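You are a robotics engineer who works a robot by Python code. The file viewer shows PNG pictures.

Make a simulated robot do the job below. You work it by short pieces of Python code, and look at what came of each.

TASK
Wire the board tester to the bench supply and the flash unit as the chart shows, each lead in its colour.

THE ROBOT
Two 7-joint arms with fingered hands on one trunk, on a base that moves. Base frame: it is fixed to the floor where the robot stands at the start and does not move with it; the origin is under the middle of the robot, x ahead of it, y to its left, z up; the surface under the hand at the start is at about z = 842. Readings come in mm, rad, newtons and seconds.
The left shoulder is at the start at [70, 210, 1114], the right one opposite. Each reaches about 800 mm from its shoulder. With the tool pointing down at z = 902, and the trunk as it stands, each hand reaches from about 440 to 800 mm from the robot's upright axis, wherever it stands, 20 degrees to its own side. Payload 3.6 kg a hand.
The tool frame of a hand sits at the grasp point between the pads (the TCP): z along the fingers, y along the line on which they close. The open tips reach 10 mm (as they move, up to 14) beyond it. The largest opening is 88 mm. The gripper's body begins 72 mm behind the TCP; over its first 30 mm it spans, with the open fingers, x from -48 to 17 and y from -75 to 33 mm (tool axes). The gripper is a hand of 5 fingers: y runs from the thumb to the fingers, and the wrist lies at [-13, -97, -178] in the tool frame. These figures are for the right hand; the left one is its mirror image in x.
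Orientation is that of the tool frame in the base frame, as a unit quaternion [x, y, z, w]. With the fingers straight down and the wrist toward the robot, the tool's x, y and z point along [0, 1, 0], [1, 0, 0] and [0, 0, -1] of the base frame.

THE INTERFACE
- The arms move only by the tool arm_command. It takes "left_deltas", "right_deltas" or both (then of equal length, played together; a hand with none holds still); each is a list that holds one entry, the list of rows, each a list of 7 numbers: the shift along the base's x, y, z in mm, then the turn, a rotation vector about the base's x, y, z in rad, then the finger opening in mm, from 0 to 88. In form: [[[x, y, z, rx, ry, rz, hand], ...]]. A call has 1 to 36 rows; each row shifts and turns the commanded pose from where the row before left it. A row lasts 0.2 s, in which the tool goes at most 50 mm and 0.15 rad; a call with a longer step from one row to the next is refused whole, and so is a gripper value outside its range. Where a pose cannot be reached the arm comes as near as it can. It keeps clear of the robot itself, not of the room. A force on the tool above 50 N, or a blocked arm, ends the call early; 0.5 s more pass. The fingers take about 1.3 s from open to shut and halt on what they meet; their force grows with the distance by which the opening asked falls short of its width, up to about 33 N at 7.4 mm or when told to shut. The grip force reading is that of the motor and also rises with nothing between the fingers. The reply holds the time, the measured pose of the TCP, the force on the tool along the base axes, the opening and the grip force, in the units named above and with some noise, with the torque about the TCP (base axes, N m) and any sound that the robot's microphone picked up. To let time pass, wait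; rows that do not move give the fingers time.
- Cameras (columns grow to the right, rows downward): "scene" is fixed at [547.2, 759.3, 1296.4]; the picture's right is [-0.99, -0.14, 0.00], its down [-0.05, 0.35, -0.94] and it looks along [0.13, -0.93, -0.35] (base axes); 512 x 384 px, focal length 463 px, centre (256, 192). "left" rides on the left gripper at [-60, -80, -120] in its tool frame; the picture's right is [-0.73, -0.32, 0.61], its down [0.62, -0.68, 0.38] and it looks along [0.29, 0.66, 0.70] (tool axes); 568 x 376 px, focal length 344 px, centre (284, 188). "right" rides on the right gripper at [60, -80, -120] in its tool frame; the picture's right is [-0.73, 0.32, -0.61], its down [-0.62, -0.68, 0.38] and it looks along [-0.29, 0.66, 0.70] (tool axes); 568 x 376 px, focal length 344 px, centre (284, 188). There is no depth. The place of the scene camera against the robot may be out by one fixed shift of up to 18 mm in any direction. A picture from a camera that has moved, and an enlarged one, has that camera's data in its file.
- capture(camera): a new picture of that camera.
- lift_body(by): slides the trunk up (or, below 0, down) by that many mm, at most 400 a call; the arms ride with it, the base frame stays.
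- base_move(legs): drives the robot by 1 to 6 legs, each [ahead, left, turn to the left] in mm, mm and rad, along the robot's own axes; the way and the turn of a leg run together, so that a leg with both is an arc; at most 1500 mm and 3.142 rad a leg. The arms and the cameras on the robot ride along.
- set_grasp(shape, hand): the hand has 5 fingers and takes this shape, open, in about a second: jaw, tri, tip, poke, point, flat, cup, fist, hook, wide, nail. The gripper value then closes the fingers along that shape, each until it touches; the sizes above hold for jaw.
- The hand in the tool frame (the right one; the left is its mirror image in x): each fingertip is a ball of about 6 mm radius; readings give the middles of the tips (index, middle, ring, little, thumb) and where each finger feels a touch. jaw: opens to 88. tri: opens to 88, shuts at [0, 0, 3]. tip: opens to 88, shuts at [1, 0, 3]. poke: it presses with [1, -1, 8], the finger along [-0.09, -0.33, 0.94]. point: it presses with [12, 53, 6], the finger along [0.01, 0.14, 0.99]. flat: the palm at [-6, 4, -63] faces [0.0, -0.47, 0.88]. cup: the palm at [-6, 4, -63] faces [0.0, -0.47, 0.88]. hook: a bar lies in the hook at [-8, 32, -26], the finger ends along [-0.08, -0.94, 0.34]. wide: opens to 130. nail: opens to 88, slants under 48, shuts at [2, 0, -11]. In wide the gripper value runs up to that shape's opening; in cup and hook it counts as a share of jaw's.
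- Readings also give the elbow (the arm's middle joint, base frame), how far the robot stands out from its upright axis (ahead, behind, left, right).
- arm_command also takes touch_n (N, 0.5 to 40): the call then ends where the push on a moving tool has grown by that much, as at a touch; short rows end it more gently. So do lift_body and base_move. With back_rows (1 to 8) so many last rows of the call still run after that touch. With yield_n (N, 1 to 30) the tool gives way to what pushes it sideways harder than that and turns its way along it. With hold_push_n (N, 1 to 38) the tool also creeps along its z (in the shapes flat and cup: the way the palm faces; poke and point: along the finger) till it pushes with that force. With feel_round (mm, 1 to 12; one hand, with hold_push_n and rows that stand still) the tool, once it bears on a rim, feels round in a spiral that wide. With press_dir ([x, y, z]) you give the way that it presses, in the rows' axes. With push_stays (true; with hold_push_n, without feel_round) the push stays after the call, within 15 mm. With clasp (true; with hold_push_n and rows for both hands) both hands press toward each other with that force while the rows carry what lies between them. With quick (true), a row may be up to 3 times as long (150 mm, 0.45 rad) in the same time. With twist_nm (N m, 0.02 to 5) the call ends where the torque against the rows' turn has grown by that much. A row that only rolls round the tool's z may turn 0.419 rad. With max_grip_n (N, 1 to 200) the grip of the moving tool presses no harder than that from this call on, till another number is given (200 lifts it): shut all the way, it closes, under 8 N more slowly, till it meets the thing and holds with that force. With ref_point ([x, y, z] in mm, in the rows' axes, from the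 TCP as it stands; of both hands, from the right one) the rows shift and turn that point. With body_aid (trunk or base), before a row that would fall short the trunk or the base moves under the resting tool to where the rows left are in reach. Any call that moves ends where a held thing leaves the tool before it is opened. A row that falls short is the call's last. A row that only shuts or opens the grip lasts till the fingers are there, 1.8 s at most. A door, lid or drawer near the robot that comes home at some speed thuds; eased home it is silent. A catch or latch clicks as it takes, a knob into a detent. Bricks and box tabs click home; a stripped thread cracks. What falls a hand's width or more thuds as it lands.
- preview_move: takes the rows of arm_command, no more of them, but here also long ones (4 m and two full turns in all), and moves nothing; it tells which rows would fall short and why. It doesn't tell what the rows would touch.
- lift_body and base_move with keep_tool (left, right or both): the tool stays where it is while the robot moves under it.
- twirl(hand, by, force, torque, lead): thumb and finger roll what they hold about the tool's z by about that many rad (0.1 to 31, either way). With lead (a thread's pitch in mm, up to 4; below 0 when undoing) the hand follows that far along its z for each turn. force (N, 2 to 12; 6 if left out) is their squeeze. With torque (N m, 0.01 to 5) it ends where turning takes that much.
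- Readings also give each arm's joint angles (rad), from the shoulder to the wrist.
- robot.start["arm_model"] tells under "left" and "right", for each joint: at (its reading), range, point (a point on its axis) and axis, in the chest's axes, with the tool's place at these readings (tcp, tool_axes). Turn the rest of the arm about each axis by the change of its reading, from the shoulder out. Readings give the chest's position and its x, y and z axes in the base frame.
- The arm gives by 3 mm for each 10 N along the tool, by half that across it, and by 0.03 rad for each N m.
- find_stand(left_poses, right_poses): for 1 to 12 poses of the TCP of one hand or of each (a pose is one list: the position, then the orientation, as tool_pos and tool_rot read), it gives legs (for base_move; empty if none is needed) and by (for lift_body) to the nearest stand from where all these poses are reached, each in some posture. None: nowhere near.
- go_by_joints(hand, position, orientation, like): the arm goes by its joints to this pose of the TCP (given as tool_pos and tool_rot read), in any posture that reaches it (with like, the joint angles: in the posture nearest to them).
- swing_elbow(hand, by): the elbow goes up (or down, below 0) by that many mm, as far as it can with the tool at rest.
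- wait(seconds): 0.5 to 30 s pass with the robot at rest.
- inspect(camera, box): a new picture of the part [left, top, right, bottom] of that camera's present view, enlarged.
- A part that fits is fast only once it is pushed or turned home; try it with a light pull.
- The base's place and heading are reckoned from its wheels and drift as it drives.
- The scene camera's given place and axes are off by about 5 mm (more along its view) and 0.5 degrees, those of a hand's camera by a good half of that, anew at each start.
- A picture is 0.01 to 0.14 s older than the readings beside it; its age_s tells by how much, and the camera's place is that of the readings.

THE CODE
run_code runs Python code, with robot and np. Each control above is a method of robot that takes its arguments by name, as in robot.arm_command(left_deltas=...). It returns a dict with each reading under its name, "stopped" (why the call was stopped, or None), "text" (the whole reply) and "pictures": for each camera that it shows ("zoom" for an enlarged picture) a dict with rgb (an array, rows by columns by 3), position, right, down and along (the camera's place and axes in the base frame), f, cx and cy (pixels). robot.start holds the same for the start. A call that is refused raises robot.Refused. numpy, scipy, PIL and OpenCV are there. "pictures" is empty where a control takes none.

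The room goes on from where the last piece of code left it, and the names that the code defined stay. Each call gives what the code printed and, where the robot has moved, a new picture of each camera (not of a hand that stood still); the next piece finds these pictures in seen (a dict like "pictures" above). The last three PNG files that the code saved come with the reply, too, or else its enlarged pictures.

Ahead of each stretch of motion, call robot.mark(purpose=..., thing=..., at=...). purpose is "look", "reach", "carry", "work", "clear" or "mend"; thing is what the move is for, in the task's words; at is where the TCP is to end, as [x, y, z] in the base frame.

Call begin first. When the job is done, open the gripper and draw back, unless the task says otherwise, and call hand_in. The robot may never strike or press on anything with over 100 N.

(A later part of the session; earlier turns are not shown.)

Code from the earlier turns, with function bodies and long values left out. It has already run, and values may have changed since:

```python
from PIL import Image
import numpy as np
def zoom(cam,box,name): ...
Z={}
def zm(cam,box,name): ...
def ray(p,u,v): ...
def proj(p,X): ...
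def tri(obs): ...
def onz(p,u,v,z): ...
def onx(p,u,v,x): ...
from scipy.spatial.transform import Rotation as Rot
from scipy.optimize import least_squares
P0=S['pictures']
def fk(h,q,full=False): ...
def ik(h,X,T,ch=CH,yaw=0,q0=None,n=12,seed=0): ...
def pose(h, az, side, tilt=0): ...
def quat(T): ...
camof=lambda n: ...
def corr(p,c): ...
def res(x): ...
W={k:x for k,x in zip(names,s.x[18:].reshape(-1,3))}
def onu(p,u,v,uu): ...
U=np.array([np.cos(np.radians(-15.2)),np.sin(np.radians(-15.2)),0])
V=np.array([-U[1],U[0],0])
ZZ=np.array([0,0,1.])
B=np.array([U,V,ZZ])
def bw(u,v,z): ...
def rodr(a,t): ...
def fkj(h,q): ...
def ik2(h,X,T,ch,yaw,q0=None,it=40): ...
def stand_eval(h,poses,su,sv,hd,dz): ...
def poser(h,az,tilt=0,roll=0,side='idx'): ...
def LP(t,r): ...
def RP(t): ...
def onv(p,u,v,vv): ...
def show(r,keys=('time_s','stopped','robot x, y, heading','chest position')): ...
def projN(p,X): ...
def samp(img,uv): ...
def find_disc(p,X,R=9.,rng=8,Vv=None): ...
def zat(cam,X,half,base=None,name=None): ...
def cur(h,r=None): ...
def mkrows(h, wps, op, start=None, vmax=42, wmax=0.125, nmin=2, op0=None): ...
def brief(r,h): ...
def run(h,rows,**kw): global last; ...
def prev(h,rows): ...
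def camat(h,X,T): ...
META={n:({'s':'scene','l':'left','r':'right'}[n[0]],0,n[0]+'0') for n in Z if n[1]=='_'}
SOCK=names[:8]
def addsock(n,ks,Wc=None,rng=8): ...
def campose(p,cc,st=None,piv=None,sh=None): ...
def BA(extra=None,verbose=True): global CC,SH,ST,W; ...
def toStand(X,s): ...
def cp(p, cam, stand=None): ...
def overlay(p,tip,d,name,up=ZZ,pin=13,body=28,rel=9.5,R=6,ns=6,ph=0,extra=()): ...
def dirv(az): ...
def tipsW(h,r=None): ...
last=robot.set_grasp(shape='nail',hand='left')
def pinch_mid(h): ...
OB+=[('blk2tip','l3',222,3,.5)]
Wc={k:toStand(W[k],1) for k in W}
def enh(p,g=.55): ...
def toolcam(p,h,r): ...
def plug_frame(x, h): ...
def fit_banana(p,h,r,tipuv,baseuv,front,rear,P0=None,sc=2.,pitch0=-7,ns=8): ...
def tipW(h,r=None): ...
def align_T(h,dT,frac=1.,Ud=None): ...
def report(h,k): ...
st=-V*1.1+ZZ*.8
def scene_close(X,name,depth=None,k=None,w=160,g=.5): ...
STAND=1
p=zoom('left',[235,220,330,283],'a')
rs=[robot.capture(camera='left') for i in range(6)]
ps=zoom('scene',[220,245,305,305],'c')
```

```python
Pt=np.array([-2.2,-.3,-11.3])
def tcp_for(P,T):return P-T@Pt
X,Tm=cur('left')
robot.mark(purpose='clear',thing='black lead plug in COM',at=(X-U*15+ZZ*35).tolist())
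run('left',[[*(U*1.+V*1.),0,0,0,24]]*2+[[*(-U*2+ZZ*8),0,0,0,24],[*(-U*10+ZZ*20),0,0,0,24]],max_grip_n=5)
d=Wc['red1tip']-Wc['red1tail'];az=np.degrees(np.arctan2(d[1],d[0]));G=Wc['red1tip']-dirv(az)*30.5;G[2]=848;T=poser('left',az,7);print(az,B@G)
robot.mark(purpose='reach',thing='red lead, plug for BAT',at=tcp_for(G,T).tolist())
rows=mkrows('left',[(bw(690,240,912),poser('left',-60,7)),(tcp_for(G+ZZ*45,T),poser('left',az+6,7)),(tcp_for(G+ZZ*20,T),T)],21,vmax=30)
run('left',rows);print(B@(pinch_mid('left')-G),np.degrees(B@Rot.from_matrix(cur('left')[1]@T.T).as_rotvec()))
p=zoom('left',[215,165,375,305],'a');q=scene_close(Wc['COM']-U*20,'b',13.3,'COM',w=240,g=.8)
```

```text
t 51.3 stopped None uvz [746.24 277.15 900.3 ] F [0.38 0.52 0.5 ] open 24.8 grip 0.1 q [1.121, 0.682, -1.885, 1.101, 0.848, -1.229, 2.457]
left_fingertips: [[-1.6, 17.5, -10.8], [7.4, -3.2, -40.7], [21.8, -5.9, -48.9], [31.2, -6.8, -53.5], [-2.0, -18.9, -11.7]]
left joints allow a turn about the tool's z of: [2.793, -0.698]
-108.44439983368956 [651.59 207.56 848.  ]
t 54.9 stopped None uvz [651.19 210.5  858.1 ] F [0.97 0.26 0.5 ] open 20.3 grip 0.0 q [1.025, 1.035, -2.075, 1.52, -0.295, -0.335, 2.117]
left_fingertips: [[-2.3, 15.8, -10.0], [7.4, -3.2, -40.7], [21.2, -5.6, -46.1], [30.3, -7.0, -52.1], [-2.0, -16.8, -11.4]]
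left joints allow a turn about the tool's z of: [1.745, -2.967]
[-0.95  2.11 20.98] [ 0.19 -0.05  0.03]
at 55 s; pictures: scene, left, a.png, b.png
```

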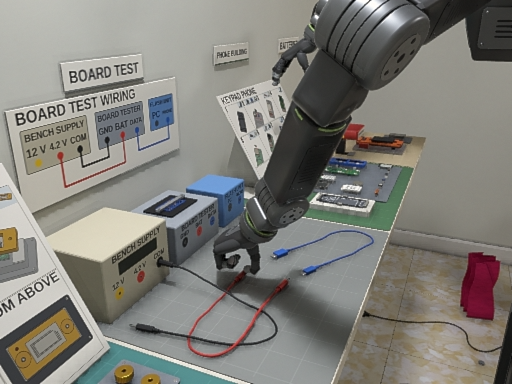

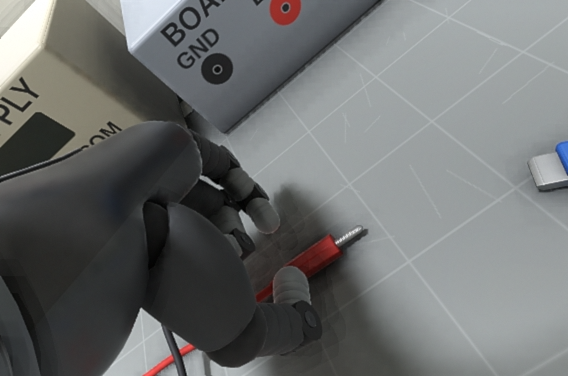

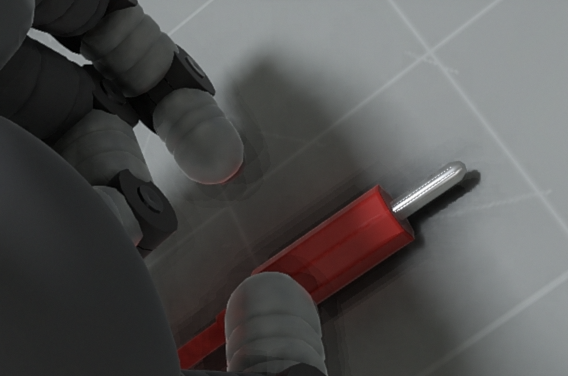

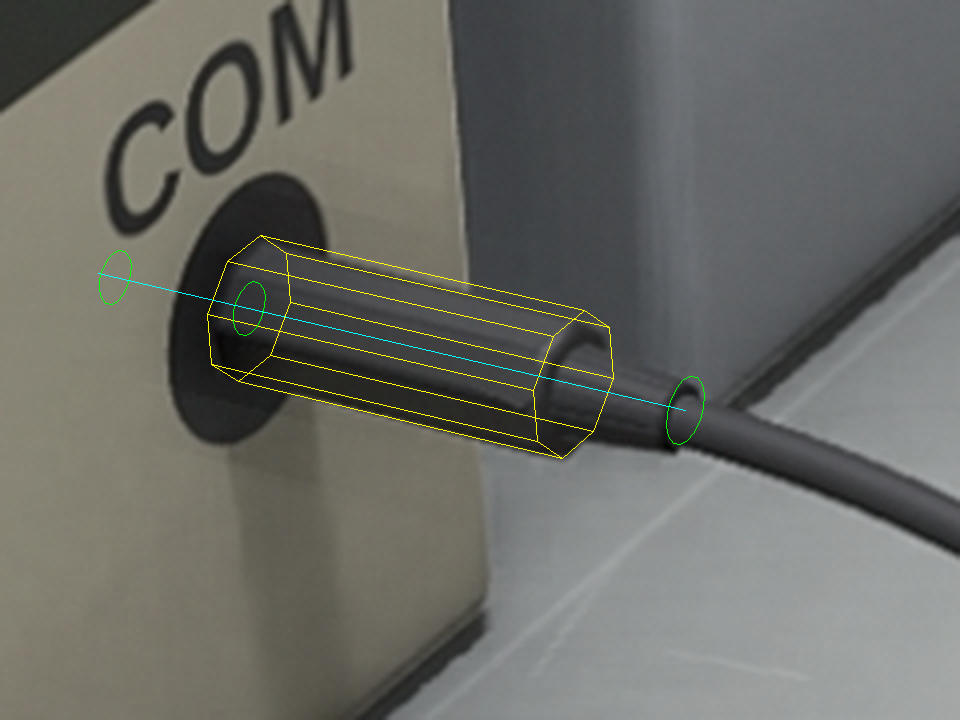

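```python
Z['l6r']=p;Z['l6']=zoom('left',[180,0,330,100],'b');META['l6']=META['l6r']=('left',1,'l6')
addsock('l6',('GND',),Wc,4)
OB+=[('red1tip','l6r',463,167,.4)]
print(proj(cp(Z['l6'],'left'),Wc['BAT']))
BA();Wc={k:toStand(W[k],1) for k in W}
for k in SOCK+['red1tip']:print(k,B@Wc[k])
pc=cp(p,'left');tip=onz(pc,463,167,846.7);m=onz(pc,(253+316)/2,(270+305)/2+2,846.7)
print(B@tip);overlay(pc,tip,dirv(az),'a',R=5.4,ns=8,ph=np.pi/8,pin=13.3)
```

```text
l6 GND [ 3.27 -1.18 10.23] 9.7
[391.99  32.58]
cost 19.1 n 90
scene [5.32 6.57 1.93] [ 0.22 -0.41 -0.02]
left [ 1.18 -2.48 -0.24] [-0.    0.11  0.06]
right [ 0.42 -1.69  0.05] [-0.03  0.01  0.14]
stand 0 [0. 0.] 0.0
stand 1 [-0.4  -1.44] 0.11589616843388022
l0 [-0.02 -0.01  0.1 ] [ 0.02 -0.04 -0.01]
l1 [-0.16 -0.08 -0.19] [-0.01  0.06 -0.04]
l2 [-0.02  0.    0.  ] [-0.01  0.    0.02]
l3 [-0.08  0.11  0.11] [0.02 0.01 0.01]
l4 [ 0.1  -0.07 -0.04] [-0.01 -0.01  0.  ]
l6 [0.16 0.04 0.02] [ 0.   -0.01  0.01]
r0 [0.03 0.02 0.02] [ 0.   -0.   -0.01]
12V [777.08 385.49 883.37]
4.2 [777.06 330.65 883.42]
COM [777.03 275.81 883.46]
GND [777.13 190.86 883.49]
BAT [777.15 135.91 883.47]
DATA [777.15  81.01 883.47]
PC [777.16  -3.13 883.39]
PHONE [777.15 -55.27 883.44]
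red1tip [648.84 177.45 846.82]
[648.31 177.39 846.7 ]
at 55 s; pictures: b.png, a.png
```

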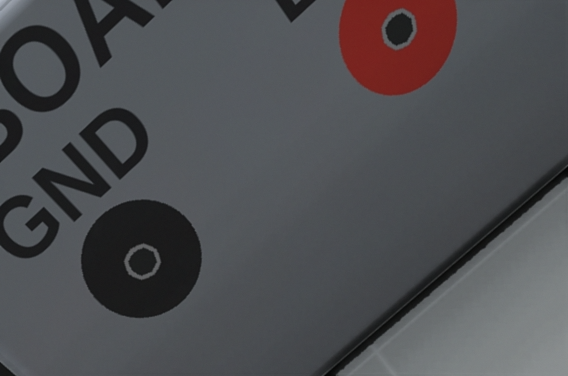

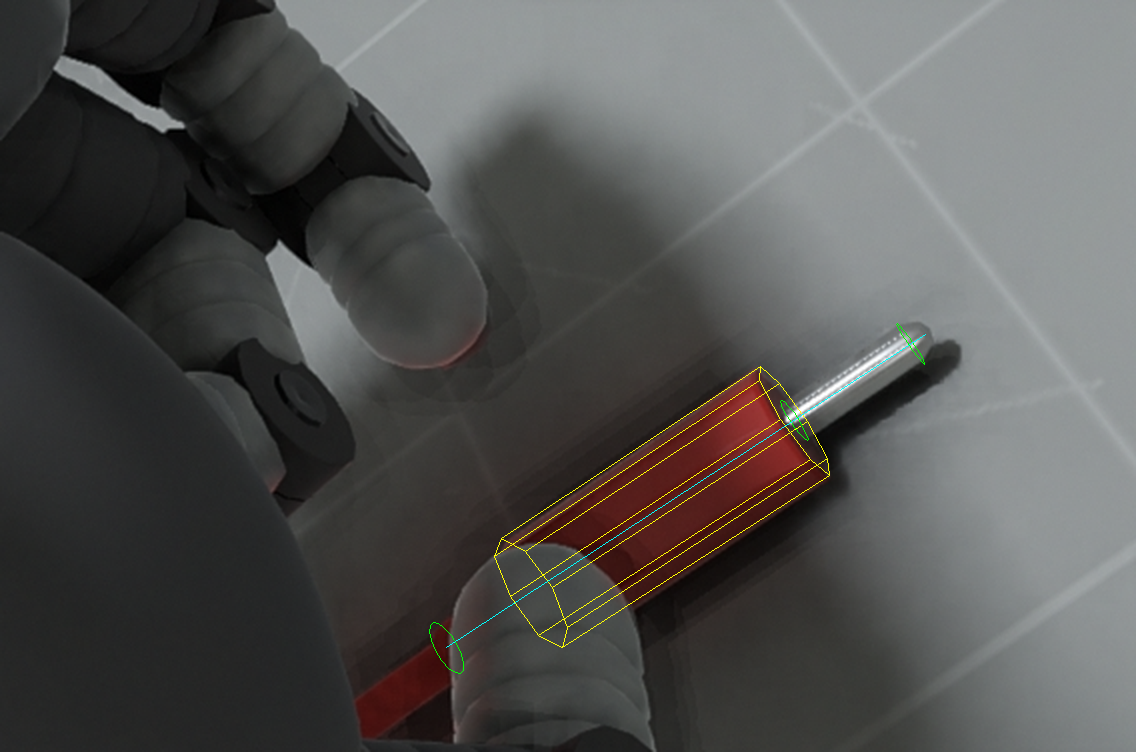

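```python
OB+=[('BAT','l6',399,29,.2)];BA(verbose=False);Wc={k:toStand(W[k],1) for k in W}
def pinchW(h):
    X,Tm=cur(h);return X+Tm@Pt
def pick(h,G,T,op,zc=848.4):
    X,Tm=cur(h);d=G-pinchW(h);dz=zc+1.8-pinchW(h)[2];rv=Rot.from_matrix(T@Tm.T).as_rotvec()
    run(h,[[d[0]*.5,d[1]*.5,dz*.35,*(rv*.5),op],[d[0]*.4,d[1]*.4,dz*.45,*(rv*.5),op],[0,0,dz*.2,0,0,0,op]]);print('  off',B@(pinchW(h)-G))
    for i in range(3):
        run(h,[[0,0,0,0,0,0,op]]*(4 if i==0 else 2),hold_push_n=3);print('  off',B@(pinchW(h)-G))
        t=last.get(h+'_touch')
        if t and t[0] is not None and t[4] is not None or last[h+'_ft_force'][2]>2:break
    else: return False
    run(h,[[0,0,0,0,0,0,0]]*3,hold_push_n=3,max_grip_n=5)
    return True
G=(tip+Wc['red1tip'])/2-dirv(az)*30.5;G[2]=848
if pick('left',G,T,21):
    p0=zoom('left',[240,185,360,290],'a')
    t=last.get('left_touch')
    if t and t[0] and t[4]:
        robot.mark(purpose='carry',thing='red lead plug to BAT',at=(Wc['BAT']-U*18-ZZ*11).tolist())
        run('left',[[0,0,5,0,0,0,0],[0,0,8,0,0,0,0],[0,0,8,0,0,0,0]])
        p=zoom('left',[240,185,360,290],'b');ps=zat('scene',pinchW('left'),42,base=P0['scene'],name='c')
```

```text
t 56.1 stopped None uvz [650.95 206.81 838.2 ] F [-0.81  0.3   0.3 ] open 20.3 grip 0.0 q [0.958, 0.99, -2.04, 1.449, -0.38, -0.328, 2.199]
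left_fingertips: [[-2.3, 15.8, -10.0], [7.4, -3.2, -40.7], [21.2, -5.6, -46.1], [30.3, -7.0, -52.1], [-2.0, -16.8, -11.4]]
left joints allow a turn about the tool's z of: [1.571, -2.793]
  off [ 0.33 -1.98  1.68]
t 57.1 stopped None uvz [651.63 208.13 837.6 ] F [0.21 0.37 4.  ] open 20.8 grip 0.0 q [0.949, 0.986, -2.033, 1.438, -0.386, -0.325, 2.203]
left_mean force: [0.13, 0.1, 1.49]
left_fingertips: [[-2.3, 15.8, -10.0], [7.4, -3.2, -40.7], [21.2, -5.6, -46.1], [30.3, -7.0, -52.1], [-2.0, -16.1, -12.8]]
left_touch: [[-4.7, 14.0, -3.7], -, -, -, [1.4, -11.8, -5.0]]
left joints allow a turn about the tool's z of: [1.571, -2.793]
  off [ 0.97 -0.66  1.08]
t 58.4 stopped None uvz [652.24 207.78 836.1 ] F [0.96 0.67 1.9 ] open 8.4 grip 4.8 q [0.948, 0.984, -2.032, 1.436, -0.387, -0.325, 2.204]
left_mean force: [0.44, -0.07, 2.53]
left_fingertips: [[-3.1, 8.5, -10.9], [6.7, -3.2, -42.7], [20.4, -6.2, -48.6], [29.7, -6.9, -54.3], [-1.6, -11.5, -11.4]]
left_touch: [[-2.7, 4.9, -9.2], -, -, -, [-1.3, -7.5, -10.9]]
left joints allow a turn about the tool's z of: [1.571, -2.793]
t 59.7 stopped None uvz [652.23 207.05 856.  ] F [-0.75  0.11  0.  ] open 6.2 grip 5.0 q [1.031, 1.026, -2.091, 1.524, -0.304, -0.347, 2.136]
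left_fingertips: [[-3.0, 7.3, -10.4], [6.4, -1.7, -48.3], [21.5, -3.8, -53.8], [31.3, -4.3, -58.4], [-1.6, -11.5, -11.4]]
left_touch: [[-2.7, 3.8, -10.1], -, -, -, [-2.4, -6.5, -11.2]]
left joints allow a turn about the tool's z of: [1.92, -2.967]
at 60 s; pictures: scene, left, a.png, b.png, c.png
```

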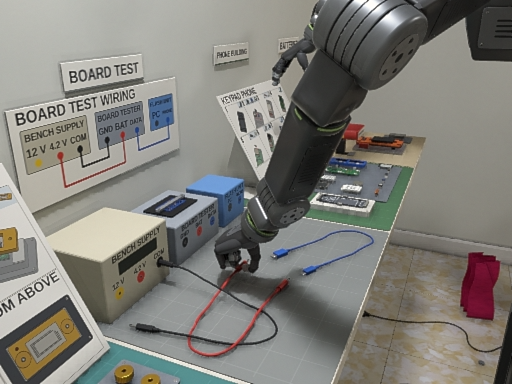

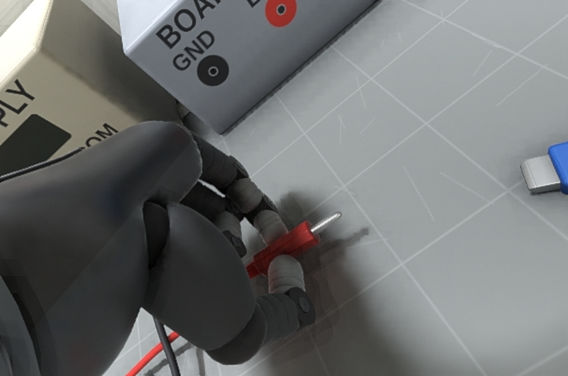

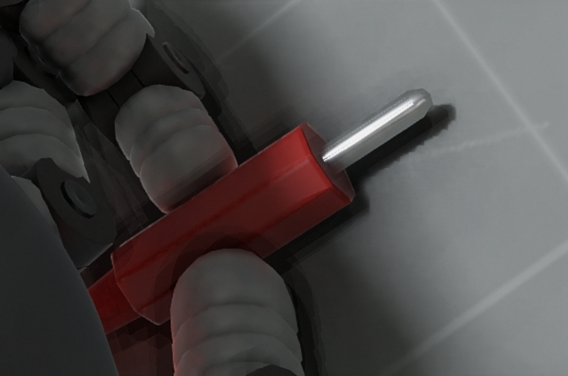

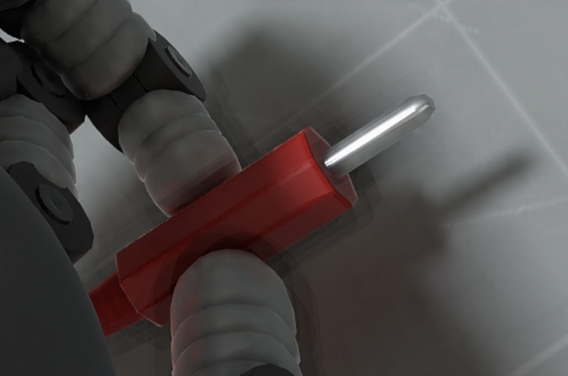

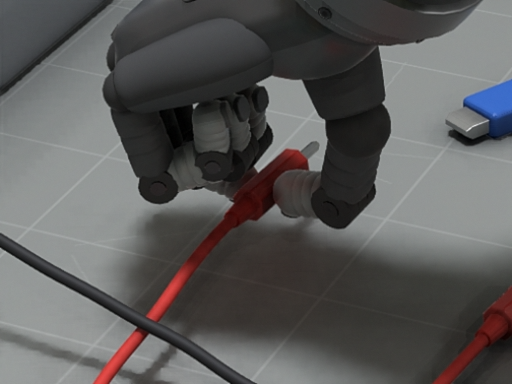

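```python
Z['l7']=zoom('left',[175,0,325,100],'a');META['l7']=('left',1,'l7');addsock('l7',('GND',),Wc,3)
X,e=tri([(cp(p,'left'),431,101),(cp(ps,'scene',1),317.5,143.5)]);Xh,Tm=cur('left');print('tri',B@X,e,'tool',Tm.T@(X-Xh))
Image.fromarray(enh(p,.7)['rgb']).resize((1136,752),Image.LANCZOS).save('b.png')
Image.fromarray(enh(ps,.7)['rgb'][100:260,190:400]).resize((1050,800),Image.LANCZOS).save('c.png')
```

```text
l7 GND [ 2.95 -0.37 10.11] 10.2
tri [647.34 177.04 866.97] [0.3, 0.3] tool [-31.32  -3.23  -7.31]
at 60 s; pictures: a.png, b.png, c.png
```

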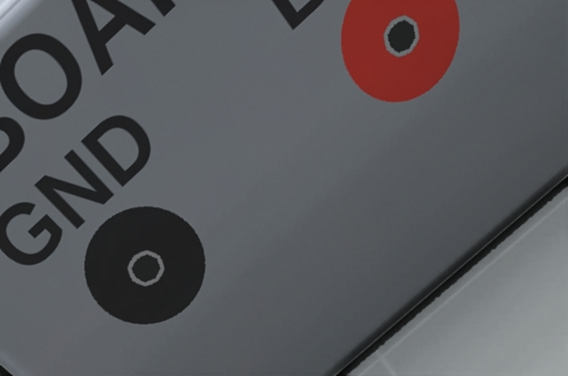

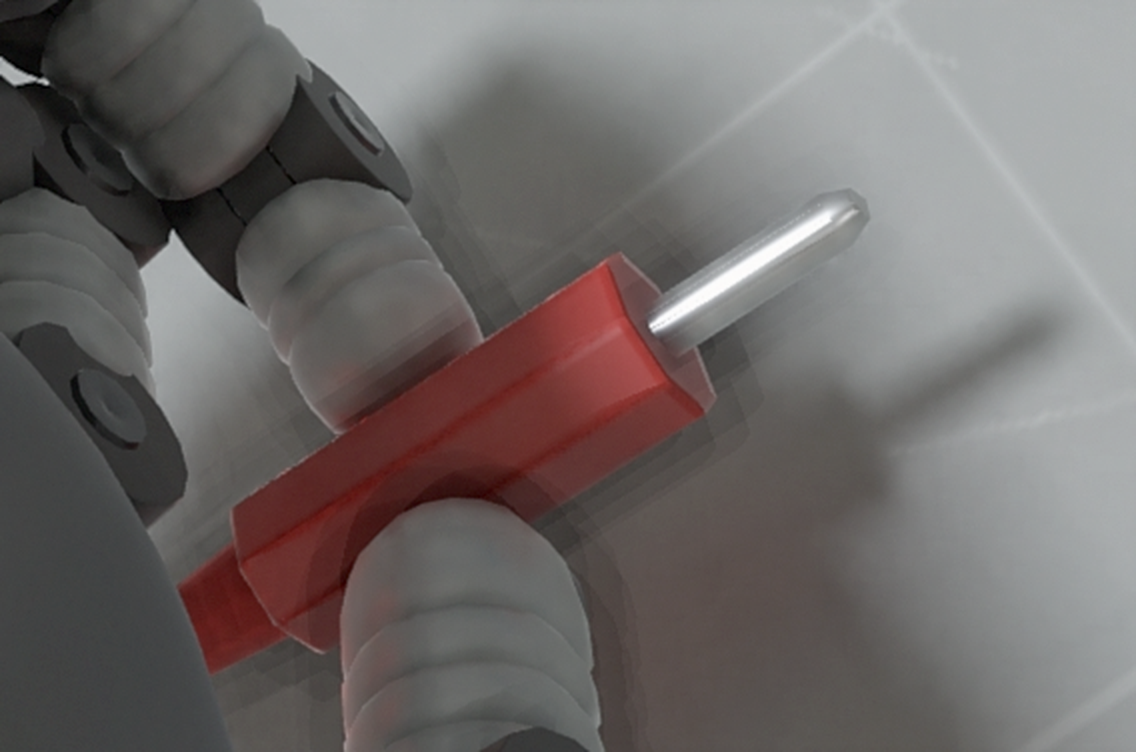

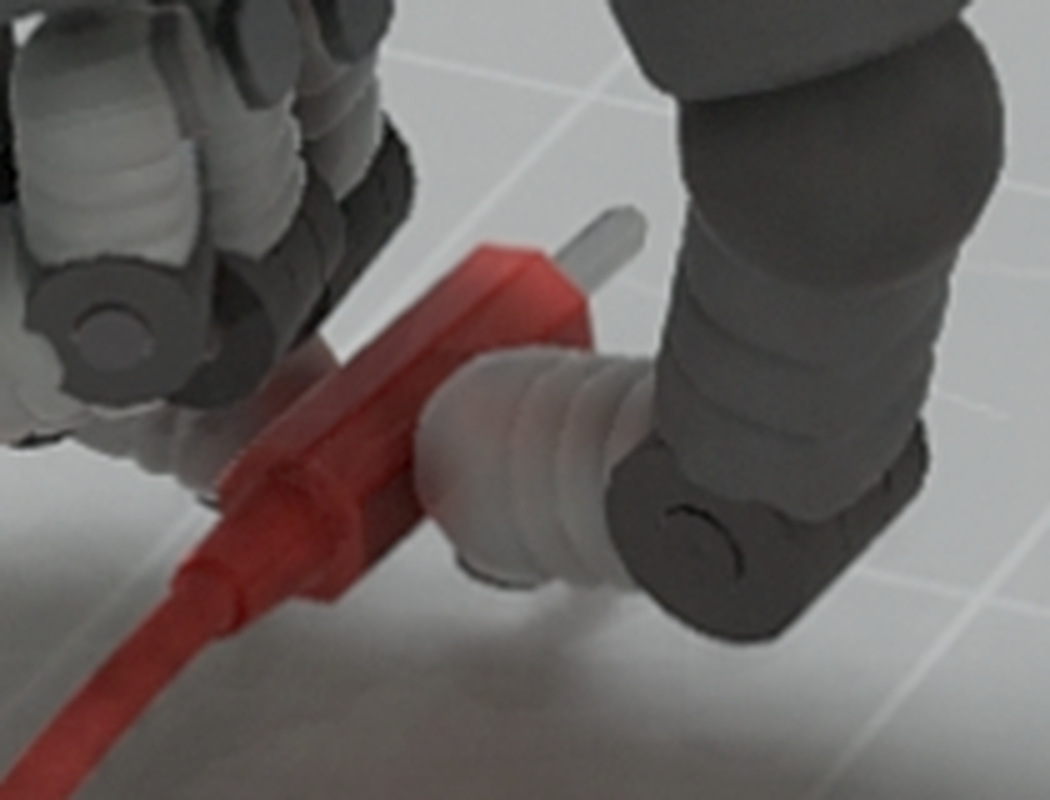

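```python
OB+=[('BAT','l7',401,36,.2)];BA();Wc={k:toStand(W[k],1) for k in W}
for k in ('GND','BAT'):print(k,B@Wc[k])
tipT,dT,c=fit_banana(p,'left',last,(860,203),(665,328),[(610,260),(624,314),(664,386),(705,416)],[(232,514),(243,566),(277,628),(322,654)],P0=np.array([-2.5,-1.6,-10.8]))
Xh,Tm=cur('left');sc_=cp(ps,'scene',1);print(proj(sc_,Xh+Tm@tipT),proj(sc_,Xh+Tm@(tipT-dT*50.5)),'seen (316,143.6) (231,220)')
X,e=tri([(cp(p,'left'),430,101.5),(sc_,316,143.6)]);print('tri',B@X,e,'tool',Tm.T@(X-Xh))
```

```text
cost 20.5 n 96
scene [5.38 6.81 2.51] [ 0.23 -0.41 -0.02]
left [ 1.19 -2.5  -0.06] [-0.02  0.11  0.08]
right [ 0.24 -1.75  0.01] [-0.04 -0.01  0.14]
stand 0 [0. 0.] 0.0
stand 1 [-0.69 -1.32] 0.1201656959155093
l0 [-0.02 -0.02  0.1 ] [ 0.02 -0.04 -0.01]
l1 [-0.16 -0.08 -0.18] [-0.01  0.06 -0.03]
l2 [ 0.01 -0.02  0.03] [-0.01 -0.01  0.02]
l3 [-0.09  0.12  0.13] [0.02 0.01 0.01]
l4 [ 0.08 -0.06 -0.01] [-0.01 -0.    0.  ]
l6 [0.28 0.09 0.06] [ 0.01 -0.02  0.02]
l7 [-0.12 -0.06 -0.12] [ 0.    0.02 -0.01]
r0 [0.03 0.02 0.02] [ 0.01 -0.   -0.01]
GND [777.01 190.92 883.62]
BAT [777.04 135.97 883.63]
cost 5.5 P [ -2.49  -2.07 -10.47] s 29.0 pitch,yaw,roll [-7.29 -1.07 58.42] R 5.43 sd deg [1.07 0.73] tip [-31.28  -2.61  -6.79]
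[314.93 144.22] [232.12 217.39] seen (316,143.6) (231,220)
tri [647.73 177.03 866.76] [0.1, 0.1] tool [-31.29  -2.84  -7.1 ]
at 60 s; pictures: none, as the robot has not moved
```

```python
T=poser('left',-15.2+1,7);Xp=Wc['BAT']-U*21-T@tipT
Tmid=poser('left',-62,7);Xmid=tcp_for(bw(685,160,882),Tmid)
rows=mkrows('left',[(Xmid,Tmid),(Xp,T)],0,vmax=25)
pv=robot.preview_move(left_deltas=[rows+[[*(U*38),0,0,0,0]]])['text'];print(len(rows),pv)
if pv.startswith('every row'):
    run('left',rows,max_grip_n=18);report('left','BAT')
    p=zoom('left',[240,185,360,290],'a');Image.fromarray(enh(p,.7)['rgb']).resize((1136,752),Image.LANCZOS).save('a.png')
    ps=zat('scene',pinchW('left'),42,base=P0['scene'],name='c')
```

```text
15 every row is in reach
left fingertips at the last pose, as now bent (base frame): [[776.0, -59.0, 884.0], [759.0, -65.0, 921.0], [745.0, -63.0, 925.0], [734.0, -62.0, 928.0], [770.0, -78.0, 886.0]]
t 64.1 stopped None uvz [724.06 137.97 873.5 ] F [ 0.56 -0.16  0.9 ] open 4.7 grip 17.7 q [1.054, 0.449, -1.88, 1.157, 0.812, -1.412, 2.71]
left_fingertips: [[-2.5, 7.0, -11.4], [7.5, -1.3, -48.3], [21.3, -4.2, -55.1], [30.8, -4.5, -58.9], [-2.5, -9.6, -11.7]]
left_touch: [[-2.1, 4.4, -8.7], -, -, -, [-1.6, -6.9, -10.2]]
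left joints allow a turn about the tool's z of: [2.269, -1.047]
tip-socket uvz [-22.75  -0.06   0.51] dir [ 1. -0. -0.]
at 64 s; pictures: scene, left, a.png, c.png
```

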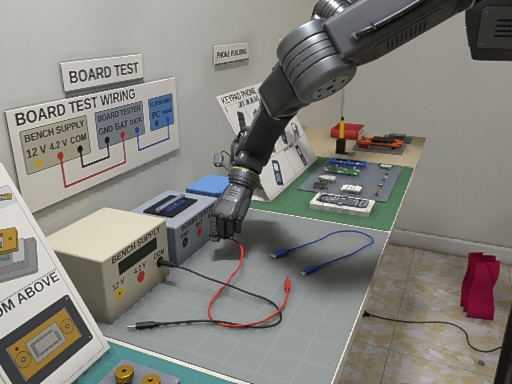

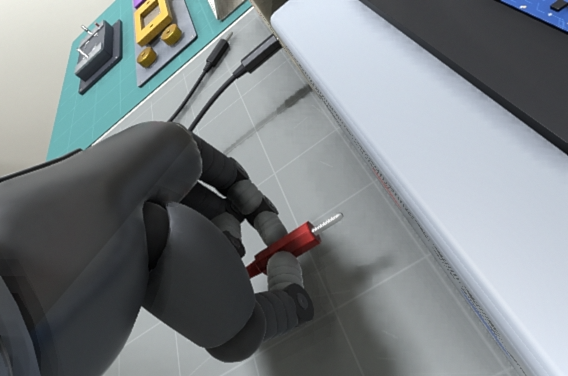

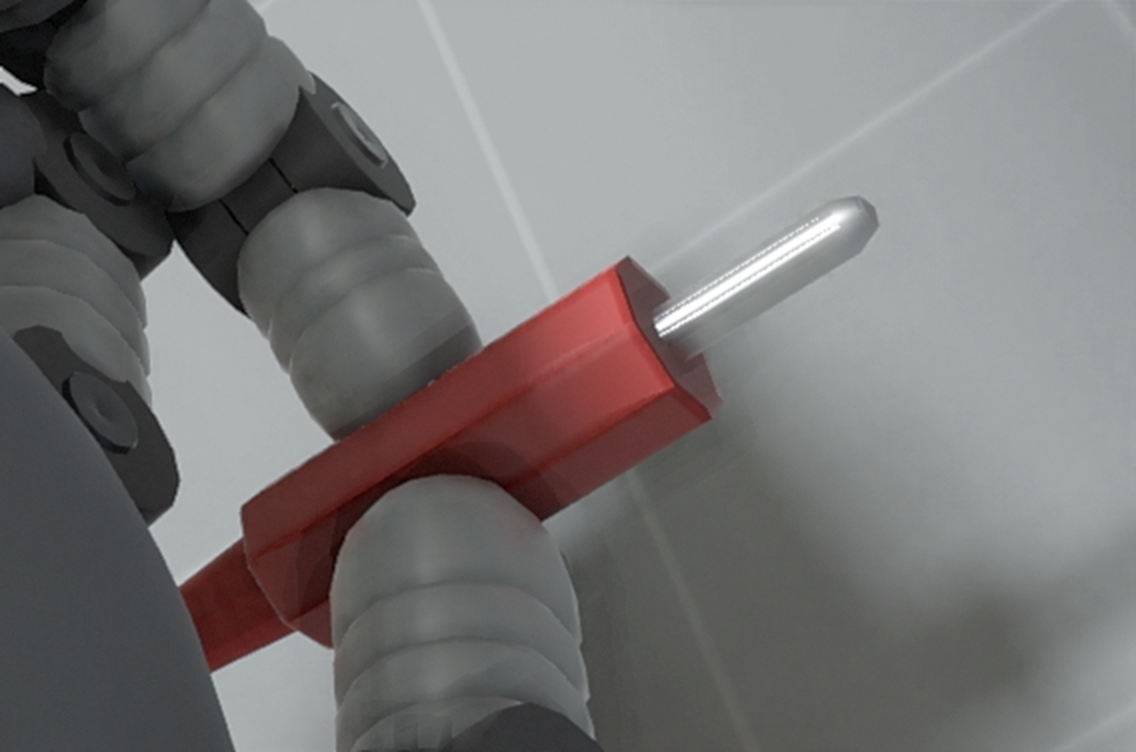

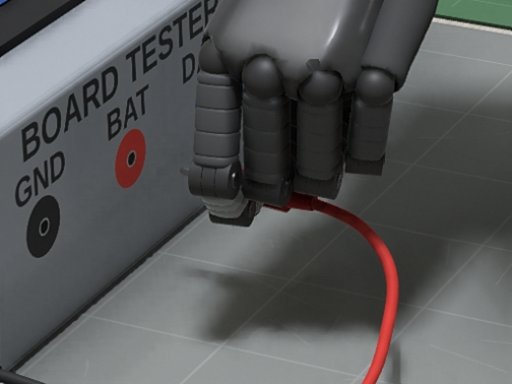

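```python
tipT,dT,c=fit_banana(p,'left',last,(869,210),(672,333),[(616,265),(630,318),(672,388),(710,420)],[(241,508),(249,562),(288,624),None],P0=np.array([-2.3,-1.6,-10.5]))
report('left','BAT')
Xh,Tm=cur('left');sc_=cp(ps,'scene',1);print(proj(sc_,Xh+Tm@tipT),proj(sc_,Xh+Tm@(tipT-dT*50.5)),proj(sc_,Wc['BAT']))
q2=scene_close(Wc['BAT']-U*40,'b',-22.5,'BAT',w=240,g=.7)
X,e=tri([(cp(p,'left'),434.5,105),(sc_,181,171)]);print('tri',B@(X-Wc['BAT']),e,'tool',Tm.T@(X-Xh))
```

```text
cost 3.4 P [ -2.3   -0.83 -10.32] s 31.6 pitch,yaw,roll [-6.02 -2.6  56.65] R 5.44 sd deg [1.16 0.81] tip [-33.71  -2.26  -7.  ]
tip-socket uvz [-20.37   0.33   1.03] dir [ 1.   -0.03  0.02]
[183.25 166.7 ] [317.44 197.75] [130.53 158.69]
tri [-20.36   1.36  -0.18] [0.4, 0.4] tool [-33.59  -1.23  -5.8 ]
at 64 s; pictures: b.png
```

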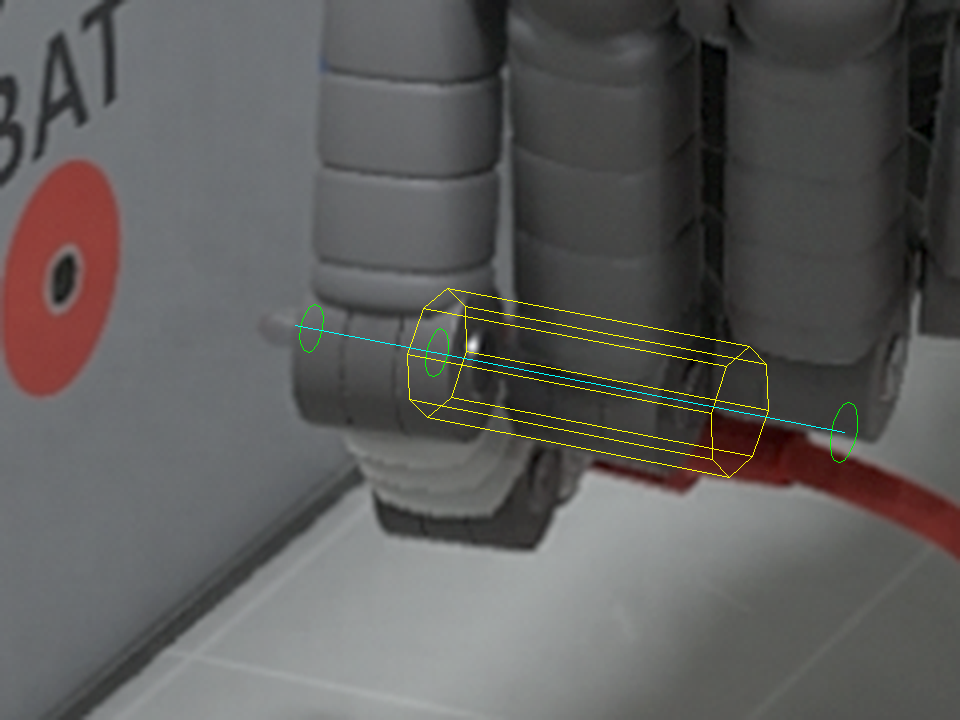

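```python
def fit2(p,h,r,tipuv,baseuv,front,rear,sobs,P0,sc=2.,pitch0=-7):
    # sobs: [(camera, s from tip, (u,v), sigma px)]
    c=toolcam(p,h,r);Xh,Tm=cur(h,r);best=None
    def res(x):
        tip,d,a,b=plug_frame(x,h);R=5.42;o=[]
        if tipuv:o+=[(proj(c,tip)-np.array(tipuv)/sc)/1.5,(proj(c,tip-d*13.3)-np.array(baseuv)/sc)/2]
        for pts,s in((front,13.9),(rear,41.0)):
            for i,uv in enumerate(pts):
                if uv is None:continue
                t=x[6]+i*np.pi/4
                o.append((proj(c,tip-d*s+R*(np.cos(t)*a+np.sin(t)*b))-np.array(uv)/sc)/2.5)
        for cam,s,uv,sg in sobs:o.append((proj(cam,Xh+x[7:10]+Tm@(tip-d*s))-np.array(uv))/sg)
        o+=[(x[:3]-P0)/[.3,1,1],[(x[4]-np.radians(pitch0))/.1,x[5]/.1],x[7:10]/.6]
        return np.concatenate(o)
    for ro in(.5,1.2):
        s=least_squares(res,np.r_[P0,30,np.radians(pitch0),0,ro,0,0,0])
        if best is None or s.cost<best.cost:best=s
    x=best.x;tip,d,a,b=plug_frame(x,h)
    print('cost',round(best.cost,1),'P',x[:3],'s',round(x[3],1),'pitch,yaw,roll',np.degrees(x[4:7]),'hand off',B@x[7:10],'tip',tip)
    return tip+Tm.T@x[7:10],d
tipT,dT=fit2(p,'left',last,(869,210),(672,333),[(616,265),(630,318),(672,388),(710,420)],[(241,508),(249,562),(288,624),None],[(q2,0,(130,160.5),1.5),(q2,50.5,(394.5,228.5),2.)],np.array([-2.3,-1.6,-10.5]))
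report('left','BAT');print(np.degrees(B@(cur('left')[1]@dT)))
```

```text
cost 5.8 P [-2.3  -0.38 -9.82] s 31.5 pitch,yaw,roll [-5.3  -3.27 57.98] hand off [ 0.76  0.69 -0.56] tip [-33.59  -2.17  -6.91]
tip-socket uvz [-19.72   1.11   0.37] dir [ 1.   -0.04  0.03]
[57.22 -2.22  1.86]
at 64 s; pictures: none, as the robot has not moved
```

```python
robot.mark(purpose='work',thing='red lead plug into BAT',at=(Wc['BAT']+U*13.3-cur('left')[1]@tipT).tolist())
T=align_T('left',dT,.9);Xp=Wc['BAT']-U*4.5-T@tipT
run('left',mkrows('left',[(Xp,T)],0,vmax=7,nmin=3));report('left','BAT')
q2=scene_close(Wc['BAT']-U*25,'b',float((tipW('left')-Wc['BAT'])@U),'BAT',w=240,g=.7);print(2*proj(q2,tipW('left')))
p=zoom('left',[240,185,360,290],'a')
```

```text
t 65.4 stopped None uvz [738.53 135.79 874.4 ] F [-0.67 -0.6  -0.6 ] open 4.7 grip 18.4 q [1.115, 0.365, -1.993, 1.026, 0.969, -1.354, 2.677]
left_fingertips: [[-2.5, 7.0, -11.4], [7.5, -1.3, -48.3], [21.3, -4.2, -55.1], [30.8, -4.5, -58.9], [-3.0, -9.5, -11.3]]
left_touch: [[-1.9, 3.8, -8.8], -, -, -, [-2.8, -6.7, -9.9]]
left joints allow a turn about the tool's z of: [3.491, -0.698]
tip-socket uvz [-4.92 -0.05  0.25] dir [ 1.   -0.01  0.  ]
[269.9  318.69]
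at 65 s; pictures: scene, left, b.png, a.png
```

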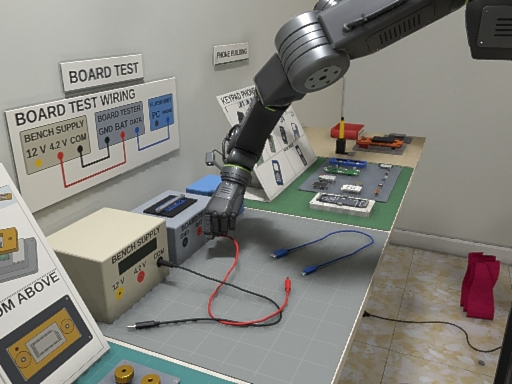

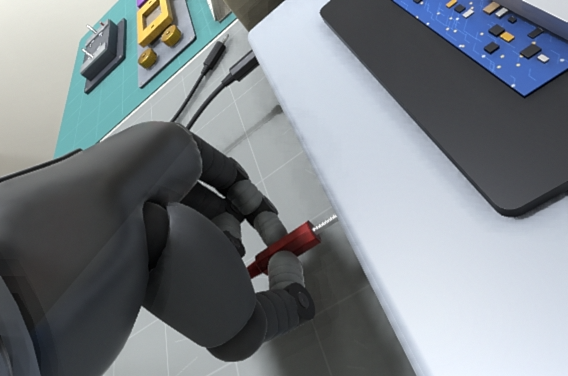

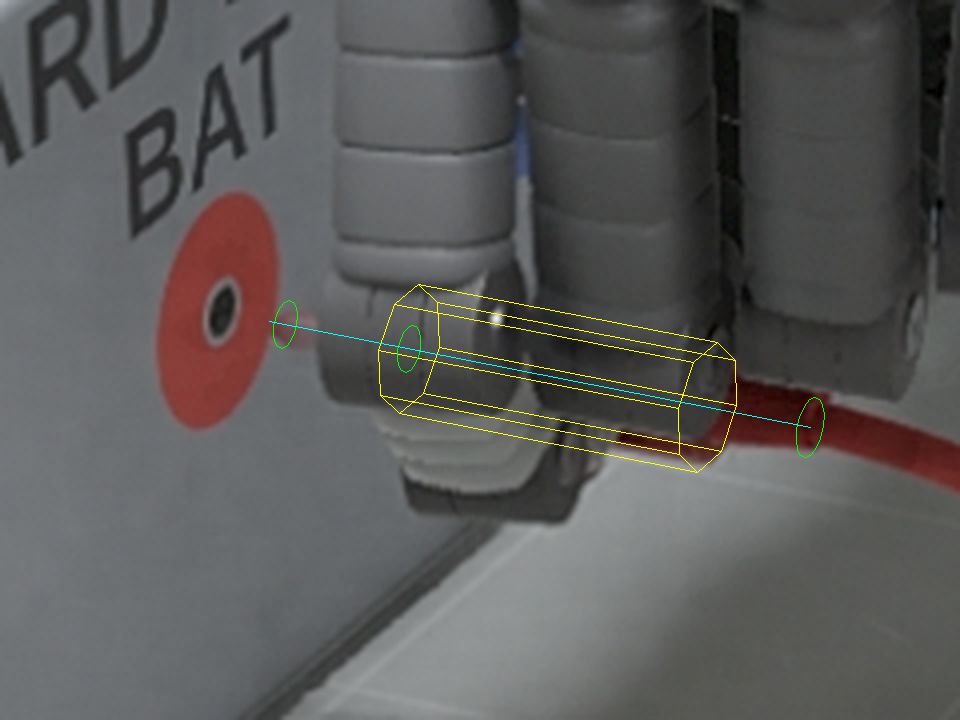

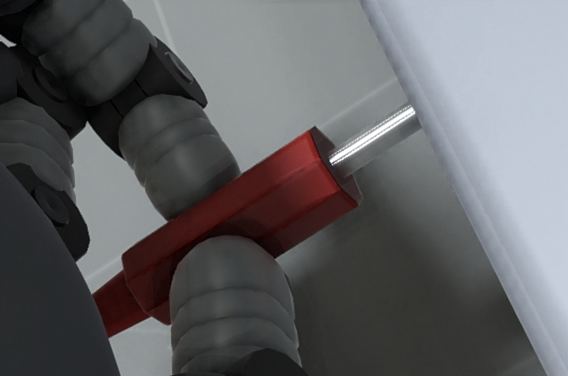

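```python
def depth(h,k):return float((tipW(h)-Wc[k])@U)
def slide_in(h,k,to=8.):
    n=int(np.ceil((to-depth(h,k))/2.));s=(to-depth(h,k))/n
    run(h,[[*(U*s),0,0,0,0]]*n,touch_n=3);report(h,k)
def press_home(h,k,F=19,n=8):
    r=run(h,[[0,0,0,0,0,0,0]]*n,hold_push_n=F,press_dir=U.tolist(),max_grip_n=25);report(h,k);return 'snap' in r['text'] or 'click' in r['text']
slide_in('left','BAT')
if depth('left','BAT')>3: print(press_home('left','BAT',n=10))
q2=scene_close(Wc['BAT']-U*25,'b',13.3,'BAT',w=240,g=.7)
```

```text
t 67.4 stopped stopped in row 7 (left hand): the force on the tool changed by as much as was asked; the commanded pose now lies on the row's line, as far along as the tool got uvz [749.37 134.79 874.2 ] F [ 1.67  0.35 -0.1 ] open 4.6 grip 17.9 q [1.108, 0.337, -1.977, 0.955, 0.976, -1.34, 2.635]
left_fingertips: [[-2.5, 7.0, -11.4], [7.5, -1.3, -48.3], [21.3, -4.2, -55.1], [30.8, -4.5, -58.9], [-3.0, -9.5, -11.3]]
left_touch: [[-2.3, 4.4, -8.8], -, -, -, [-2.5, -6.8, -9.7]]
left joints allow a turn about the tool's z of: [3.316, -0.524]
stopped in row 7 (left hand): the force on the tool changed by as much as was asked; the commanded pose now lies on the row's line, as far along as the tool got
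tip-socket uvz [ 5.92 -1.11  0.05] dir [ 1.   -0.01  0.  ]
t 69.8 stopped None uvz [761.02 136.92 875.  ] F [-14.62   0.79   1.4 ] open 3.8 grip 24.8 q [1.089, 0.279, -1.957, 0.817, 0.995, -1.318, 2.559]
left_mean force: [-7.86, 3.45, 1.38]
left_fingertips: [[-2.5, 7.0, -11.4], [7.5, -1.3, -48.3], [21.3, -4.2, -55.1], [30.8, -4.5, -58.9], [0.1, -9.5, -12.2]]
left_touch: [[-2.5, 3.9, -9.0], -, -, -, [-0.1, -6.0, -9.8]]
left joints allow a turn about the tool's z of: [3.142, -0.349]
heard: snap
tip-socket uvz [17.57  1.21  0.84] dir [ 1. -0.  0.]
True
at 70 s; pictures: scene, left, b.png
```

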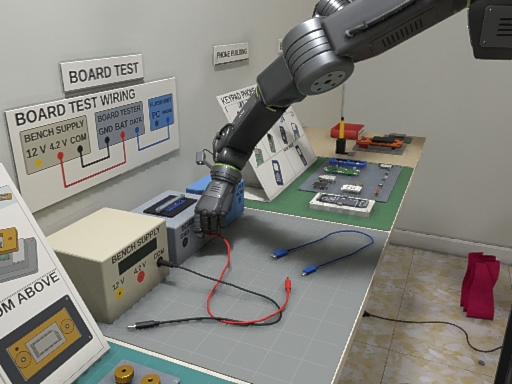

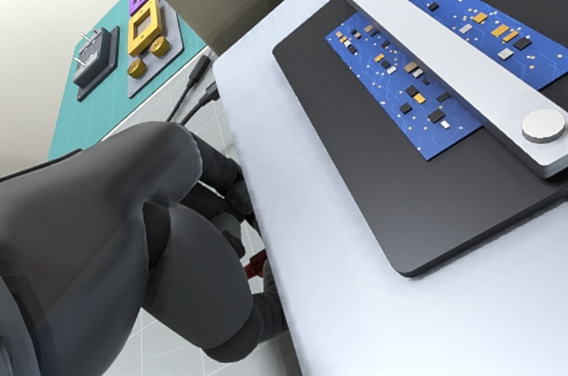

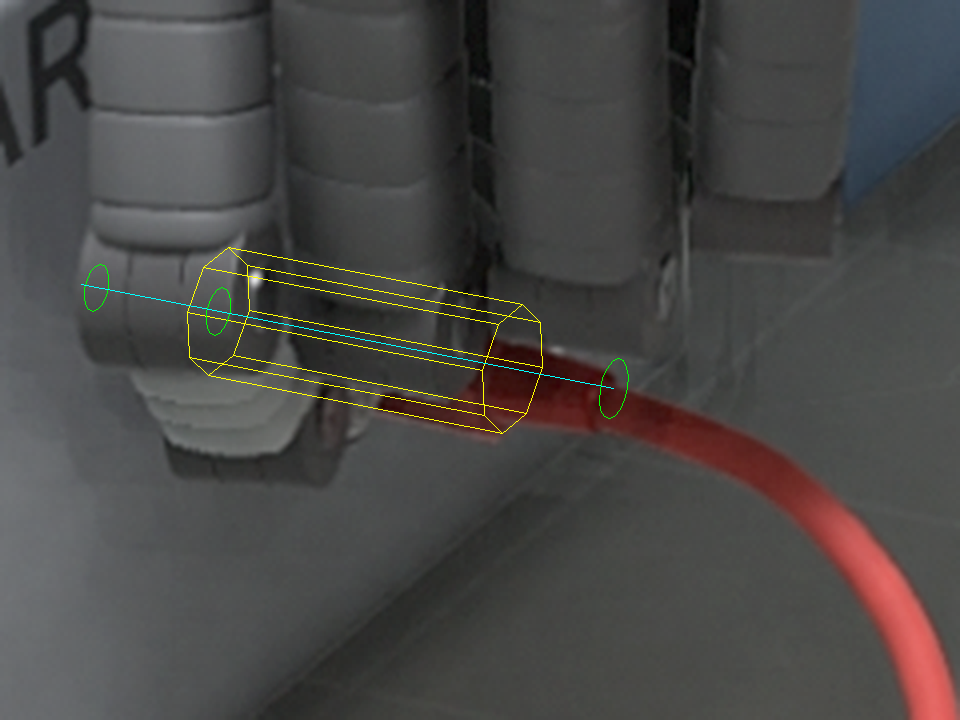

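```python
def pull_test(h,k,thing):
    robot.mark(purpose='work',thing=thing+', light pull',at=cur(h)[0].tolist())
    run(h,[[0,0,0,0,0,0,0]]*6,hold_push_n=2,press_dir=(-U).tolist());report(h,k)
pull_test('left','BAT','red lead plug in BAT')
pa=zoom('scene',[120,225,310,367],'a');pb=zoom('scene',[115,290,200,354],'b');pc_=zoom('scene',[240,265,325,329],'c')
```

```text
t 71.4 stopped None uvz [756.11 136.31 873.9 ] F [ 4.32 -0.28  0.8 ] open 4.1 grip 24.9 q [1.098, 0.312, -1.958, 0.892, 0.976, -1.335, 2.595]
left_mean force: [-0.58, 1.06, 1.39]
left_fingertips: [[-3.0, 5.8, -11.1], [7.5, -1.3, -48.3], [21.3, -4.2, -55.1], [30.8, -4.5, -58.9], [-3.2, -9.8, -11.8]]
left_touch: [[-1.4, 3.3, -7.9], -, -, -, [-3.2, -7.2, -10.1]]
left joints allow a turn about the tool's z of: [3.142, -0.349]
tip-socket uvz [12.66  0.47 -0.26] dir [ 1.   -0.01  0.  ]
at 71 s; pictures: scene, left, a.png, b.png, c.png
```

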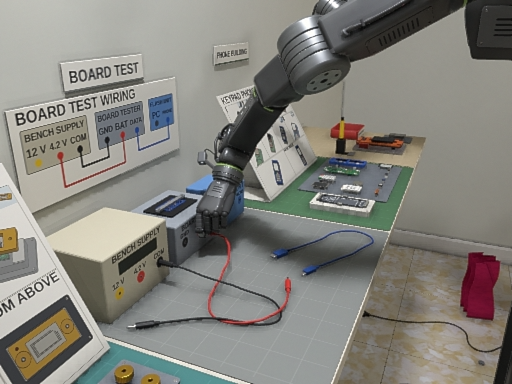

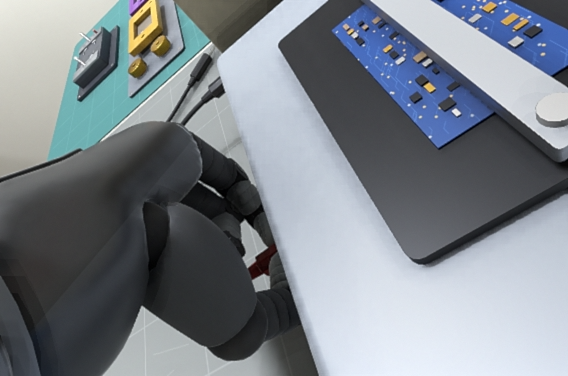

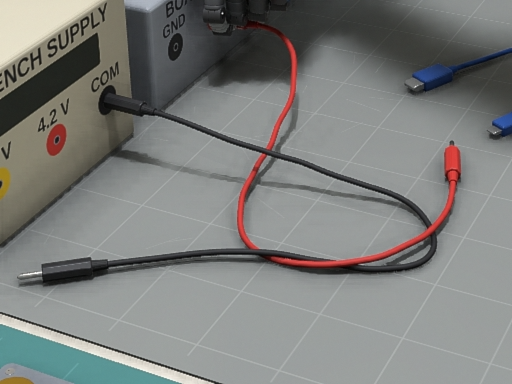

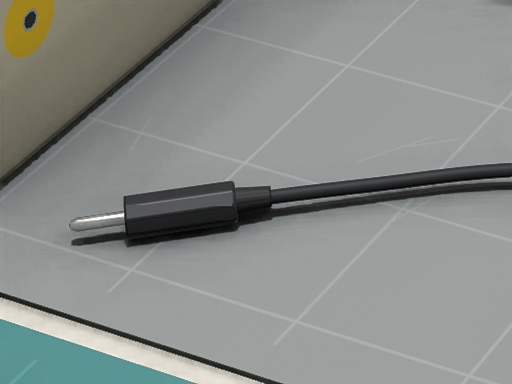

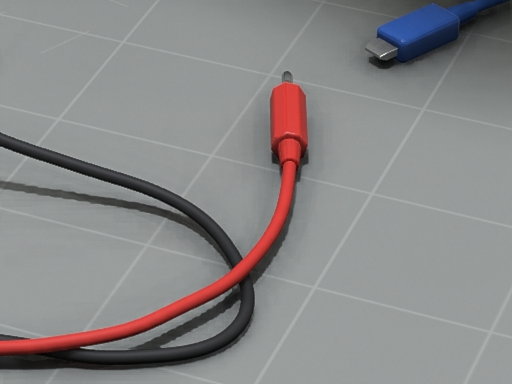

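```python
sb=cp(pb,'scene',1);tip=onz(sb,70,226,846.8);tail=onz(sb,270,197,847.3);d=tip-tail;az=np.degrees(np.arctan2(d[1],d[0]));print(B@tip,B@tail,np.linalg.norm(d),az)
s2=cp(pc_,'scene',1);t2=onz(s2,287,72,846.8);l2=onz(s2,290,163,847.5);print('red2',B@t2,B@l2,np.linalg.norm(t2-l2),np.degrees(np.arctan2(*(t2-l2)[[1,0]])))
G=tip-dirv(az)*30.5;G[2]=848;T=poser('left',az,7)
Xg=tcp_for(G,T)
for nm,pt in(('camera',[-62,-81,-120]),('MCP',[-20,23,-67]),('PIP',[-17,43,-30]),('ring',[-27,-45,-110])):print(nm,B@(Xg+T@np.array(pt)))
rows=mkrows('left',[(bw(725,215,925),poser('left',-12,7)),(bw(712,330,915),poser('left',az-5,7)),(tcp_for(G+ZZ*42,T),T),(tcp_for(G+ZZ*20,T),T)],21,start=(cur('left')[0]-U*11+ZZ*28,cur('left')[1]),vmax=35)
prev('left',[[*(-U*11+ZZ*28),0,0,0,24]]+rows+[[0,0,-22,0,0,0,21]])
```

```text
[746.07 413.56 846.8 ] [705.75 383.68 847.3 ] 50.18414576797672 21.337378917238304
red2 [570.48 175.55 846.8 ] [552.15 223.51 847.5 ] 51.34760649388719 -84.28986995899342
camera [806.66 358.01 963.18]
MCP [716.44 420.59 905.45]
PIP [705.76 437.58 868.36]
ring [758.29 366.98 948.99]
left hand would fall short: row 11, 12, 13 (row 11: the arm is stretched; short by 21.0 mm and 0.017 rad; the last pose is in reach with the trunk moved by -200.0 mm; with body_aid the robot looks for a place from which the rows are in reach)
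left fingertips at the last pose, as now bent (base frame): [[798.0, 198.0, 846.0], [788.0, 185.0, 883.0], [775.0, 178.0, 887.0], [765.0, 174.0, 890.0], [804.0, 183.0, 847.0]]
at 71 s; pictures: scene
```

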